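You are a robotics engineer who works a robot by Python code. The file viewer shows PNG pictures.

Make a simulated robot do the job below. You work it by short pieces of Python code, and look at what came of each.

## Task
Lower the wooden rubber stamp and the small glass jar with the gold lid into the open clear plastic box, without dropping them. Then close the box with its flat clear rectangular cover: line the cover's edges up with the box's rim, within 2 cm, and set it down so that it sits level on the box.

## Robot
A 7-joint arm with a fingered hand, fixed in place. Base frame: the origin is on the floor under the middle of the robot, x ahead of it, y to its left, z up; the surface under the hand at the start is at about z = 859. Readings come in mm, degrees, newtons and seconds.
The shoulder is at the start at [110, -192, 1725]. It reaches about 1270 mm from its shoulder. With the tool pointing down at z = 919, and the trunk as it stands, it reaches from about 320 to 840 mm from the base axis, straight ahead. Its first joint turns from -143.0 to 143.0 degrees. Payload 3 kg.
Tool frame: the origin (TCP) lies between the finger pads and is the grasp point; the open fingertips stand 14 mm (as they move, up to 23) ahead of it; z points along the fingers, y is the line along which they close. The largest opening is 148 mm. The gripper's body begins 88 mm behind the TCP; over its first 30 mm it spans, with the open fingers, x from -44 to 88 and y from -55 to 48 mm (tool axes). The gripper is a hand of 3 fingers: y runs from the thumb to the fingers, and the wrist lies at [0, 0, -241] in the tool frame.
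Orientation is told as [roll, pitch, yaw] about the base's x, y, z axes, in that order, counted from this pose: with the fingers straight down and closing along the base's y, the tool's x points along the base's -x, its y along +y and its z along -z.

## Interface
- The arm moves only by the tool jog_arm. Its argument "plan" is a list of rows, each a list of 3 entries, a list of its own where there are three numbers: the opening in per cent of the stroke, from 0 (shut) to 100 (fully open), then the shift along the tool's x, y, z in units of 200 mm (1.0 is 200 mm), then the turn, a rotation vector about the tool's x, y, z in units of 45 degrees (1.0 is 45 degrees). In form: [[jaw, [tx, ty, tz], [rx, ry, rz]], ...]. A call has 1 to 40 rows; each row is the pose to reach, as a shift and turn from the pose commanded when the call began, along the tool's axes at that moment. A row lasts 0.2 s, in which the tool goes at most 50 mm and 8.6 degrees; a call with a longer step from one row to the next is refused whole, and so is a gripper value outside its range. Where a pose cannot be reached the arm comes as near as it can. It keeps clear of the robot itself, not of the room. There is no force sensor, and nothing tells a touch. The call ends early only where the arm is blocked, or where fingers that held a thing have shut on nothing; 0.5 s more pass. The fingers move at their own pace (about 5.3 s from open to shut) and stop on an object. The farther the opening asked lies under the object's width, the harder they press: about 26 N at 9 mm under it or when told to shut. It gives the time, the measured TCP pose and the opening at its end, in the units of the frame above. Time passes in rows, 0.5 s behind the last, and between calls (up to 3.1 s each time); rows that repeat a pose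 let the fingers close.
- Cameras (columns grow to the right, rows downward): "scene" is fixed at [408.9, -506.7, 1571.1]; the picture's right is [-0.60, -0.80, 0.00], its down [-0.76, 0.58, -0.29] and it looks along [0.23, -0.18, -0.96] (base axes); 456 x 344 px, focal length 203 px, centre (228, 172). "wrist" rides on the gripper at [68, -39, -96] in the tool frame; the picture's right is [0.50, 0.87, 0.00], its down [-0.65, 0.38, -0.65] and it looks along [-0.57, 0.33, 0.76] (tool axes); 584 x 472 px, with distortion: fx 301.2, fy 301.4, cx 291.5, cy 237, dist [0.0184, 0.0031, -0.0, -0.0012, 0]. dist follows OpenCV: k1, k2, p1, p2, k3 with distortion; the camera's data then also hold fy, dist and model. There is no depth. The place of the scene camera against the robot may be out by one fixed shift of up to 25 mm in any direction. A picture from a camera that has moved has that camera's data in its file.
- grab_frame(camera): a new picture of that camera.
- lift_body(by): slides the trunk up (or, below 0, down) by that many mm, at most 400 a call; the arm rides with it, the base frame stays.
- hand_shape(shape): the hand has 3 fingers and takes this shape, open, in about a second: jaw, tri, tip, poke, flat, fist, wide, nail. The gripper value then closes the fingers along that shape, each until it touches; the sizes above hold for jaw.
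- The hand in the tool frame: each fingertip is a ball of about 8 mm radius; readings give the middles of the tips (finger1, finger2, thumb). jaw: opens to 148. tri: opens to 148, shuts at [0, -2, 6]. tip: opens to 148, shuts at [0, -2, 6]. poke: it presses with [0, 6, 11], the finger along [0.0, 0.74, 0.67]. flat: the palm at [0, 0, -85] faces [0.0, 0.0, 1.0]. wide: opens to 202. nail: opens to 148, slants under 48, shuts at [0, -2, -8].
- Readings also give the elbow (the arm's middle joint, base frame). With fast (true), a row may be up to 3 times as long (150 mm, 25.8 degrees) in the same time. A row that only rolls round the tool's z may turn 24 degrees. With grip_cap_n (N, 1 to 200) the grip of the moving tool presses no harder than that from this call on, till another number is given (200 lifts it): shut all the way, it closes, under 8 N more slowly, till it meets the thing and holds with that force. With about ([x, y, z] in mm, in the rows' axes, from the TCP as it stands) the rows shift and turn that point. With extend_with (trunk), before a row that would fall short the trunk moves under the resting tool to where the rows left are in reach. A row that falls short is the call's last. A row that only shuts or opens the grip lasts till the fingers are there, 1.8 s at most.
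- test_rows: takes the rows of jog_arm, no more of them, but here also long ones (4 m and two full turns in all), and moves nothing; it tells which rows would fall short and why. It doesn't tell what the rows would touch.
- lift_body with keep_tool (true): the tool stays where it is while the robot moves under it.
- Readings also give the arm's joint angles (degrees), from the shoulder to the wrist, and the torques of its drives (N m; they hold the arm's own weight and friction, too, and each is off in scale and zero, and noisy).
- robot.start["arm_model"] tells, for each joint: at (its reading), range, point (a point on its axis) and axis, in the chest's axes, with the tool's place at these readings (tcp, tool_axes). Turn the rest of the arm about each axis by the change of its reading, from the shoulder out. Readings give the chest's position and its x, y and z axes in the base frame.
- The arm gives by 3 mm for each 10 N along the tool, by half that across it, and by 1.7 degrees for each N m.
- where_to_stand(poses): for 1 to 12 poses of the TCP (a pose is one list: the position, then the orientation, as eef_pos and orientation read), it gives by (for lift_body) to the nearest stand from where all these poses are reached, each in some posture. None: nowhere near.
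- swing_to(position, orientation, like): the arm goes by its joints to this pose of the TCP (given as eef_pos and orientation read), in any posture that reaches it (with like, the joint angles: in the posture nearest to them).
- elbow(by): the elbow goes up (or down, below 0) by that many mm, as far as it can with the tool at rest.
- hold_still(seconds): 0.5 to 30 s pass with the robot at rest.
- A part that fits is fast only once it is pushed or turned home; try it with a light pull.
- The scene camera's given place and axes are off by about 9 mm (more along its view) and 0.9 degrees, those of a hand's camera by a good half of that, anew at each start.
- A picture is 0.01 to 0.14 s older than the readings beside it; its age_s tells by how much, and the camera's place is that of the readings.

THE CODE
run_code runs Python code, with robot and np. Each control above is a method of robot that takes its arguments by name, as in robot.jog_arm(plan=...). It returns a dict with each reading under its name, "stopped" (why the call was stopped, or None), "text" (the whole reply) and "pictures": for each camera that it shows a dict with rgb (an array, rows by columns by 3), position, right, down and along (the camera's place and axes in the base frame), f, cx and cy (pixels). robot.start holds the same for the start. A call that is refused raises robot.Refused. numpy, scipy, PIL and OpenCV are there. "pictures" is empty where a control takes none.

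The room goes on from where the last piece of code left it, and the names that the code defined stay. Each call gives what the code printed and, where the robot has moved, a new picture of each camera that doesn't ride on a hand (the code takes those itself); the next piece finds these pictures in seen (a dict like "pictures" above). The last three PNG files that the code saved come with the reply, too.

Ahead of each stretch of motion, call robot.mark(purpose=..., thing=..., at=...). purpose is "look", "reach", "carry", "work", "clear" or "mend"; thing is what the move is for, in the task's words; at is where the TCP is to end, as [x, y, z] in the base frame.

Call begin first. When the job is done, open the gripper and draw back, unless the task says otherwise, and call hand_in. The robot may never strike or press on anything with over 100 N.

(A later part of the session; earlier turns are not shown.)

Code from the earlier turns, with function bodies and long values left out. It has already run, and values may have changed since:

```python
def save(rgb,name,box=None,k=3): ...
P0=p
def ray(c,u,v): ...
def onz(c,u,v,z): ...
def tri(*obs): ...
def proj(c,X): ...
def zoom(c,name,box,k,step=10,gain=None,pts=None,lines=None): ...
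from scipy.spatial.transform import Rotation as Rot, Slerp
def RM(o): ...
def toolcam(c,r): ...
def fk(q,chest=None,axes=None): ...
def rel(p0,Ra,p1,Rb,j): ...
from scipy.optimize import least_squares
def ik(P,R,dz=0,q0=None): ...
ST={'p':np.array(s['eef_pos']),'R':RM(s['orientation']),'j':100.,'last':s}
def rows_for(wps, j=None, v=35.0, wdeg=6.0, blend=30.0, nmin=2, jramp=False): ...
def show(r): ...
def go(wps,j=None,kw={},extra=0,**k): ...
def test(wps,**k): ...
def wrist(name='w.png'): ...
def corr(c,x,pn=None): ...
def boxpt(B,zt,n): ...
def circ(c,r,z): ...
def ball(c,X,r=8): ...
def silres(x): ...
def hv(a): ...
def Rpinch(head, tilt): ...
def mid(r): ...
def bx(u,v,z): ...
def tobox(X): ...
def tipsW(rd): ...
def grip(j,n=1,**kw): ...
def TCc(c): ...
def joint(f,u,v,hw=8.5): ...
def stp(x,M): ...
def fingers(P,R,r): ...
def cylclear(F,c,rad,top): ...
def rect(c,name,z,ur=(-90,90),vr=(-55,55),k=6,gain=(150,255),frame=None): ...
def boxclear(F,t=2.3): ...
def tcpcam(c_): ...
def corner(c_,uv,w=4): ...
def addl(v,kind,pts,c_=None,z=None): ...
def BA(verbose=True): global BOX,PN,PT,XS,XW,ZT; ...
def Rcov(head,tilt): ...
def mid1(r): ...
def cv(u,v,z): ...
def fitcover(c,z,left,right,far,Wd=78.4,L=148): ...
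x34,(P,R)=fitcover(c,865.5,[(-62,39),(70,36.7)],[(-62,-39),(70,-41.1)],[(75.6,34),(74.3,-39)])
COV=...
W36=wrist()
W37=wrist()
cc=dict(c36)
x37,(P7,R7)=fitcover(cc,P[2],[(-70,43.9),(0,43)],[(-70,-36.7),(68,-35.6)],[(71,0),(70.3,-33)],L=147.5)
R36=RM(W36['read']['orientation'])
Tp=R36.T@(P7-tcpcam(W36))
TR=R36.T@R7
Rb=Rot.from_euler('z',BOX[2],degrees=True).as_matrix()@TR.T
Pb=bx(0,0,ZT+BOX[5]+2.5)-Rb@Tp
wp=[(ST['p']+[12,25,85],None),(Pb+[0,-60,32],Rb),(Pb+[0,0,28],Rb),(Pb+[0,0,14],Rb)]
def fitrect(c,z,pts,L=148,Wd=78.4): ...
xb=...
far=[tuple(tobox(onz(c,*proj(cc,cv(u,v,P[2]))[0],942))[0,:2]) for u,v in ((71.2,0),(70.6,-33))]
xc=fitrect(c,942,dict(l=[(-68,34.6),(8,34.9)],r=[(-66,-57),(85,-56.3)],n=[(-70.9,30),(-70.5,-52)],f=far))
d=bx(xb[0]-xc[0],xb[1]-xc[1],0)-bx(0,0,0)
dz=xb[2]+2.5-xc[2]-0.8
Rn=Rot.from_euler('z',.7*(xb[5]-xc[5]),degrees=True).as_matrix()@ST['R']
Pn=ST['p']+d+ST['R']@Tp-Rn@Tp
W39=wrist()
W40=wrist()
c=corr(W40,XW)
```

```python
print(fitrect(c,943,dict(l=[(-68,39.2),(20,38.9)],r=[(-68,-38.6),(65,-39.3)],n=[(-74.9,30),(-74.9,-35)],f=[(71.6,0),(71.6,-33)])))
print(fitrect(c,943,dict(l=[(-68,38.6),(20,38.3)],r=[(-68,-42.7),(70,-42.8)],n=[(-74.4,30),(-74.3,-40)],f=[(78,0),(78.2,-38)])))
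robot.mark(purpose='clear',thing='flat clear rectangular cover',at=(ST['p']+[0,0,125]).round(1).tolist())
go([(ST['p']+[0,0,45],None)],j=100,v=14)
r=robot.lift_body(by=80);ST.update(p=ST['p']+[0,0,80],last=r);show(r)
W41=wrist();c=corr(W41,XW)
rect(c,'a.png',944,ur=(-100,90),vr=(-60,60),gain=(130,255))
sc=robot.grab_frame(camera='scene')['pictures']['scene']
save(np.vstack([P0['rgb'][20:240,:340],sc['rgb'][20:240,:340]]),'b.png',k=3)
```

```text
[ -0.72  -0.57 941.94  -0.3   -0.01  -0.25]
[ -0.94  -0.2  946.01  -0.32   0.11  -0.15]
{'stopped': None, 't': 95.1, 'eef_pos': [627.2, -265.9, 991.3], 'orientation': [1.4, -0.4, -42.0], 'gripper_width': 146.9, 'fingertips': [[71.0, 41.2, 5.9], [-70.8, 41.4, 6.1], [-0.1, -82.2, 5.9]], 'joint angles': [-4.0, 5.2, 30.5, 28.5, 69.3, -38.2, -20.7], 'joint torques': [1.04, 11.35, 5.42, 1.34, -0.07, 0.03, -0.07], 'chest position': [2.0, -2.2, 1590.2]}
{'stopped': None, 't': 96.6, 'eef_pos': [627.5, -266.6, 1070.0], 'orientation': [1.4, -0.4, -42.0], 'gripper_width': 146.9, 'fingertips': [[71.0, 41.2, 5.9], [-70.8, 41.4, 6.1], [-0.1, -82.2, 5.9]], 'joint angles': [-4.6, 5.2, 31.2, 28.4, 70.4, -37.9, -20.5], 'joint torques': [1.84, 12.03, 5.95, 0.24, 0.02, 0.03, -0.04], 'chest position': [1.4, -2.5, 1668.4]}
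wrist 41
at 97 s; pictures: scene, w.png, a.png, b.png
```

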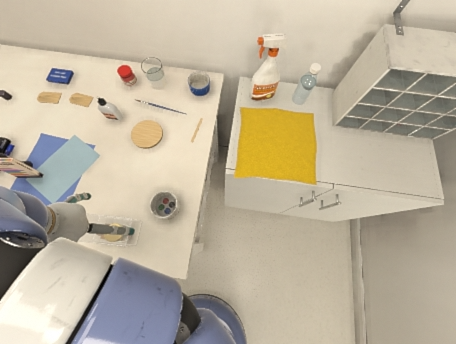

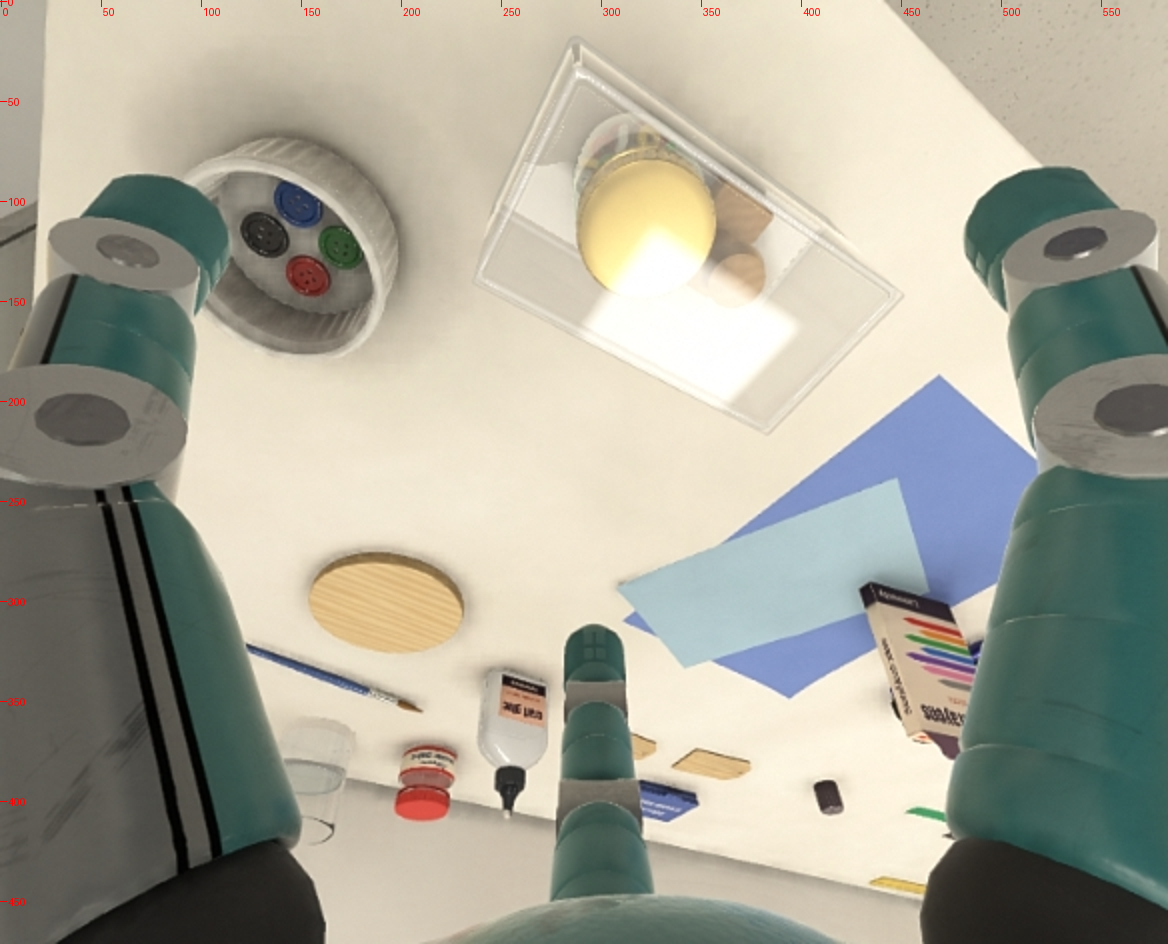

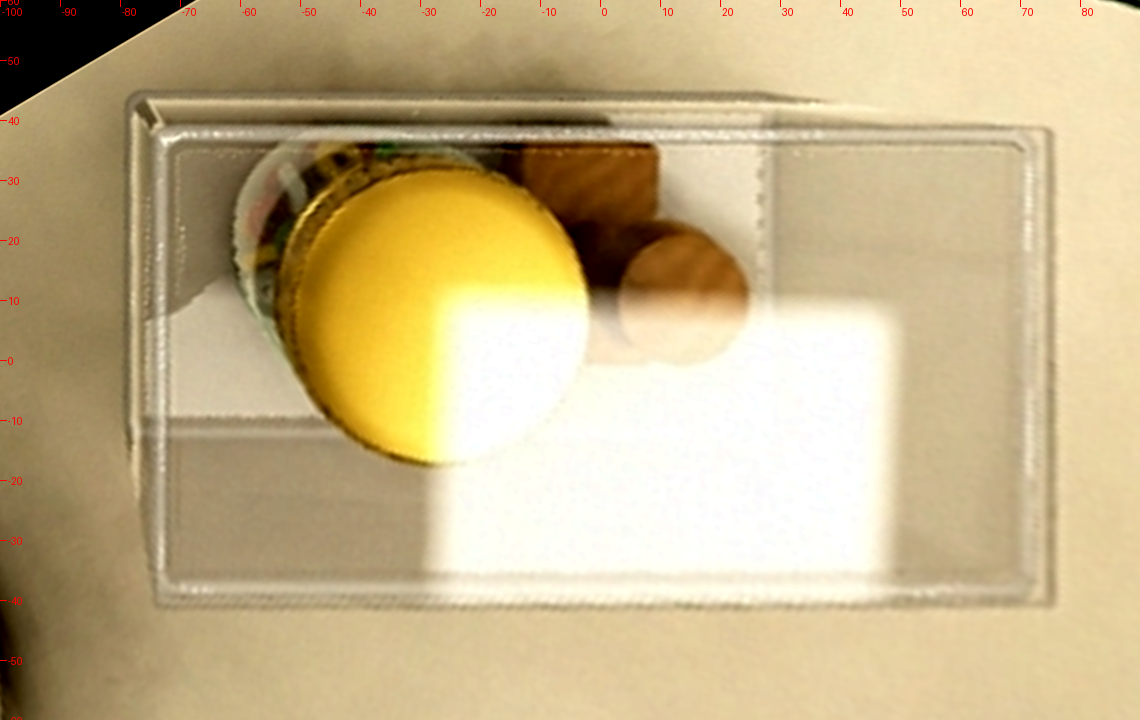

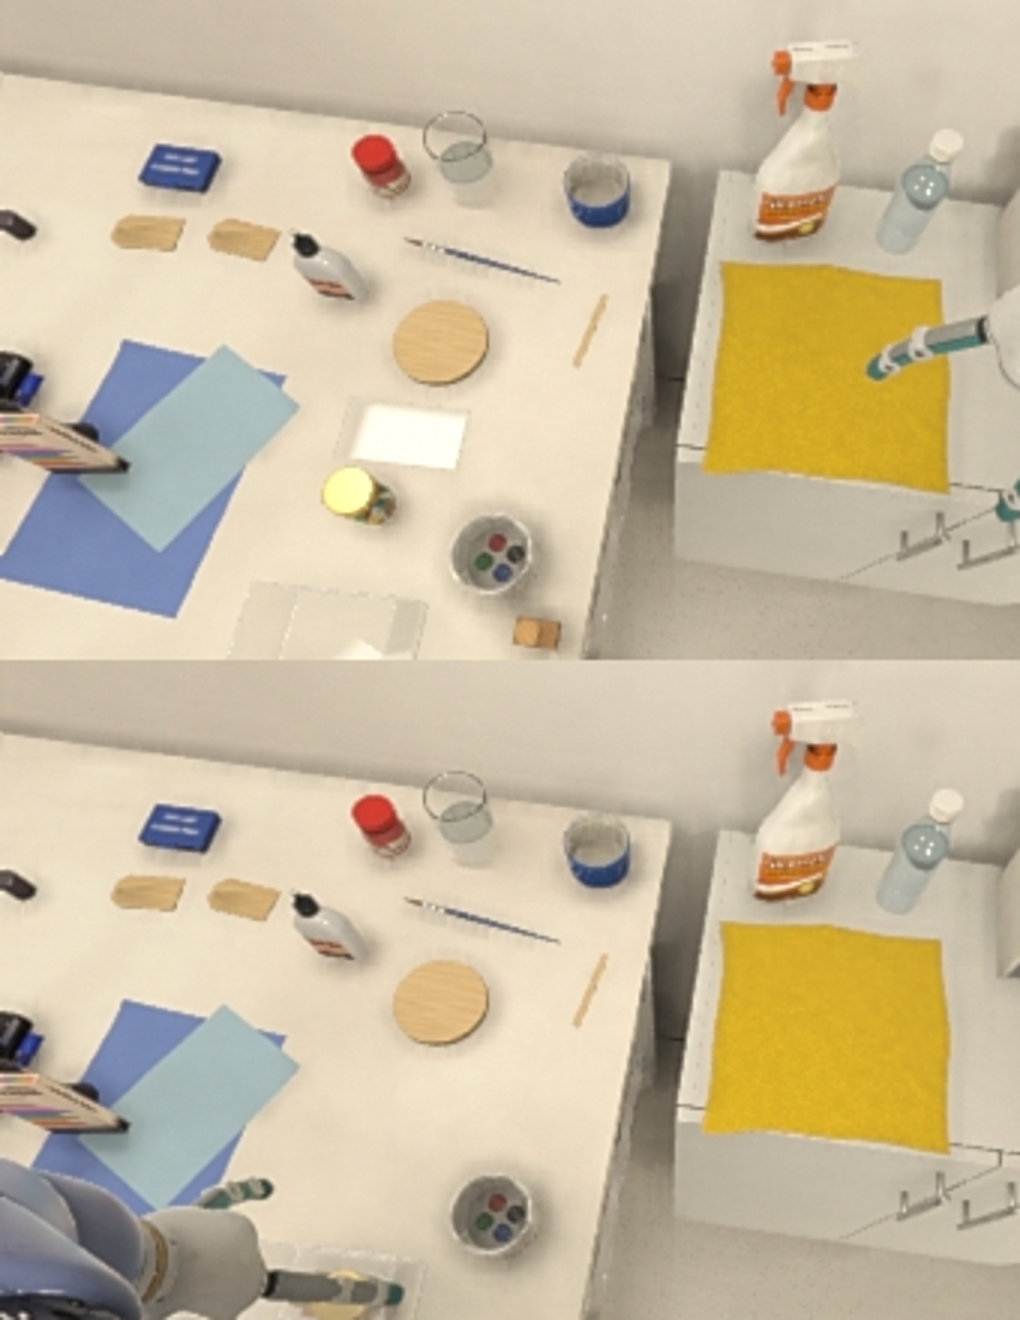

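Request:
hand_in()

```text
Handed in.
```

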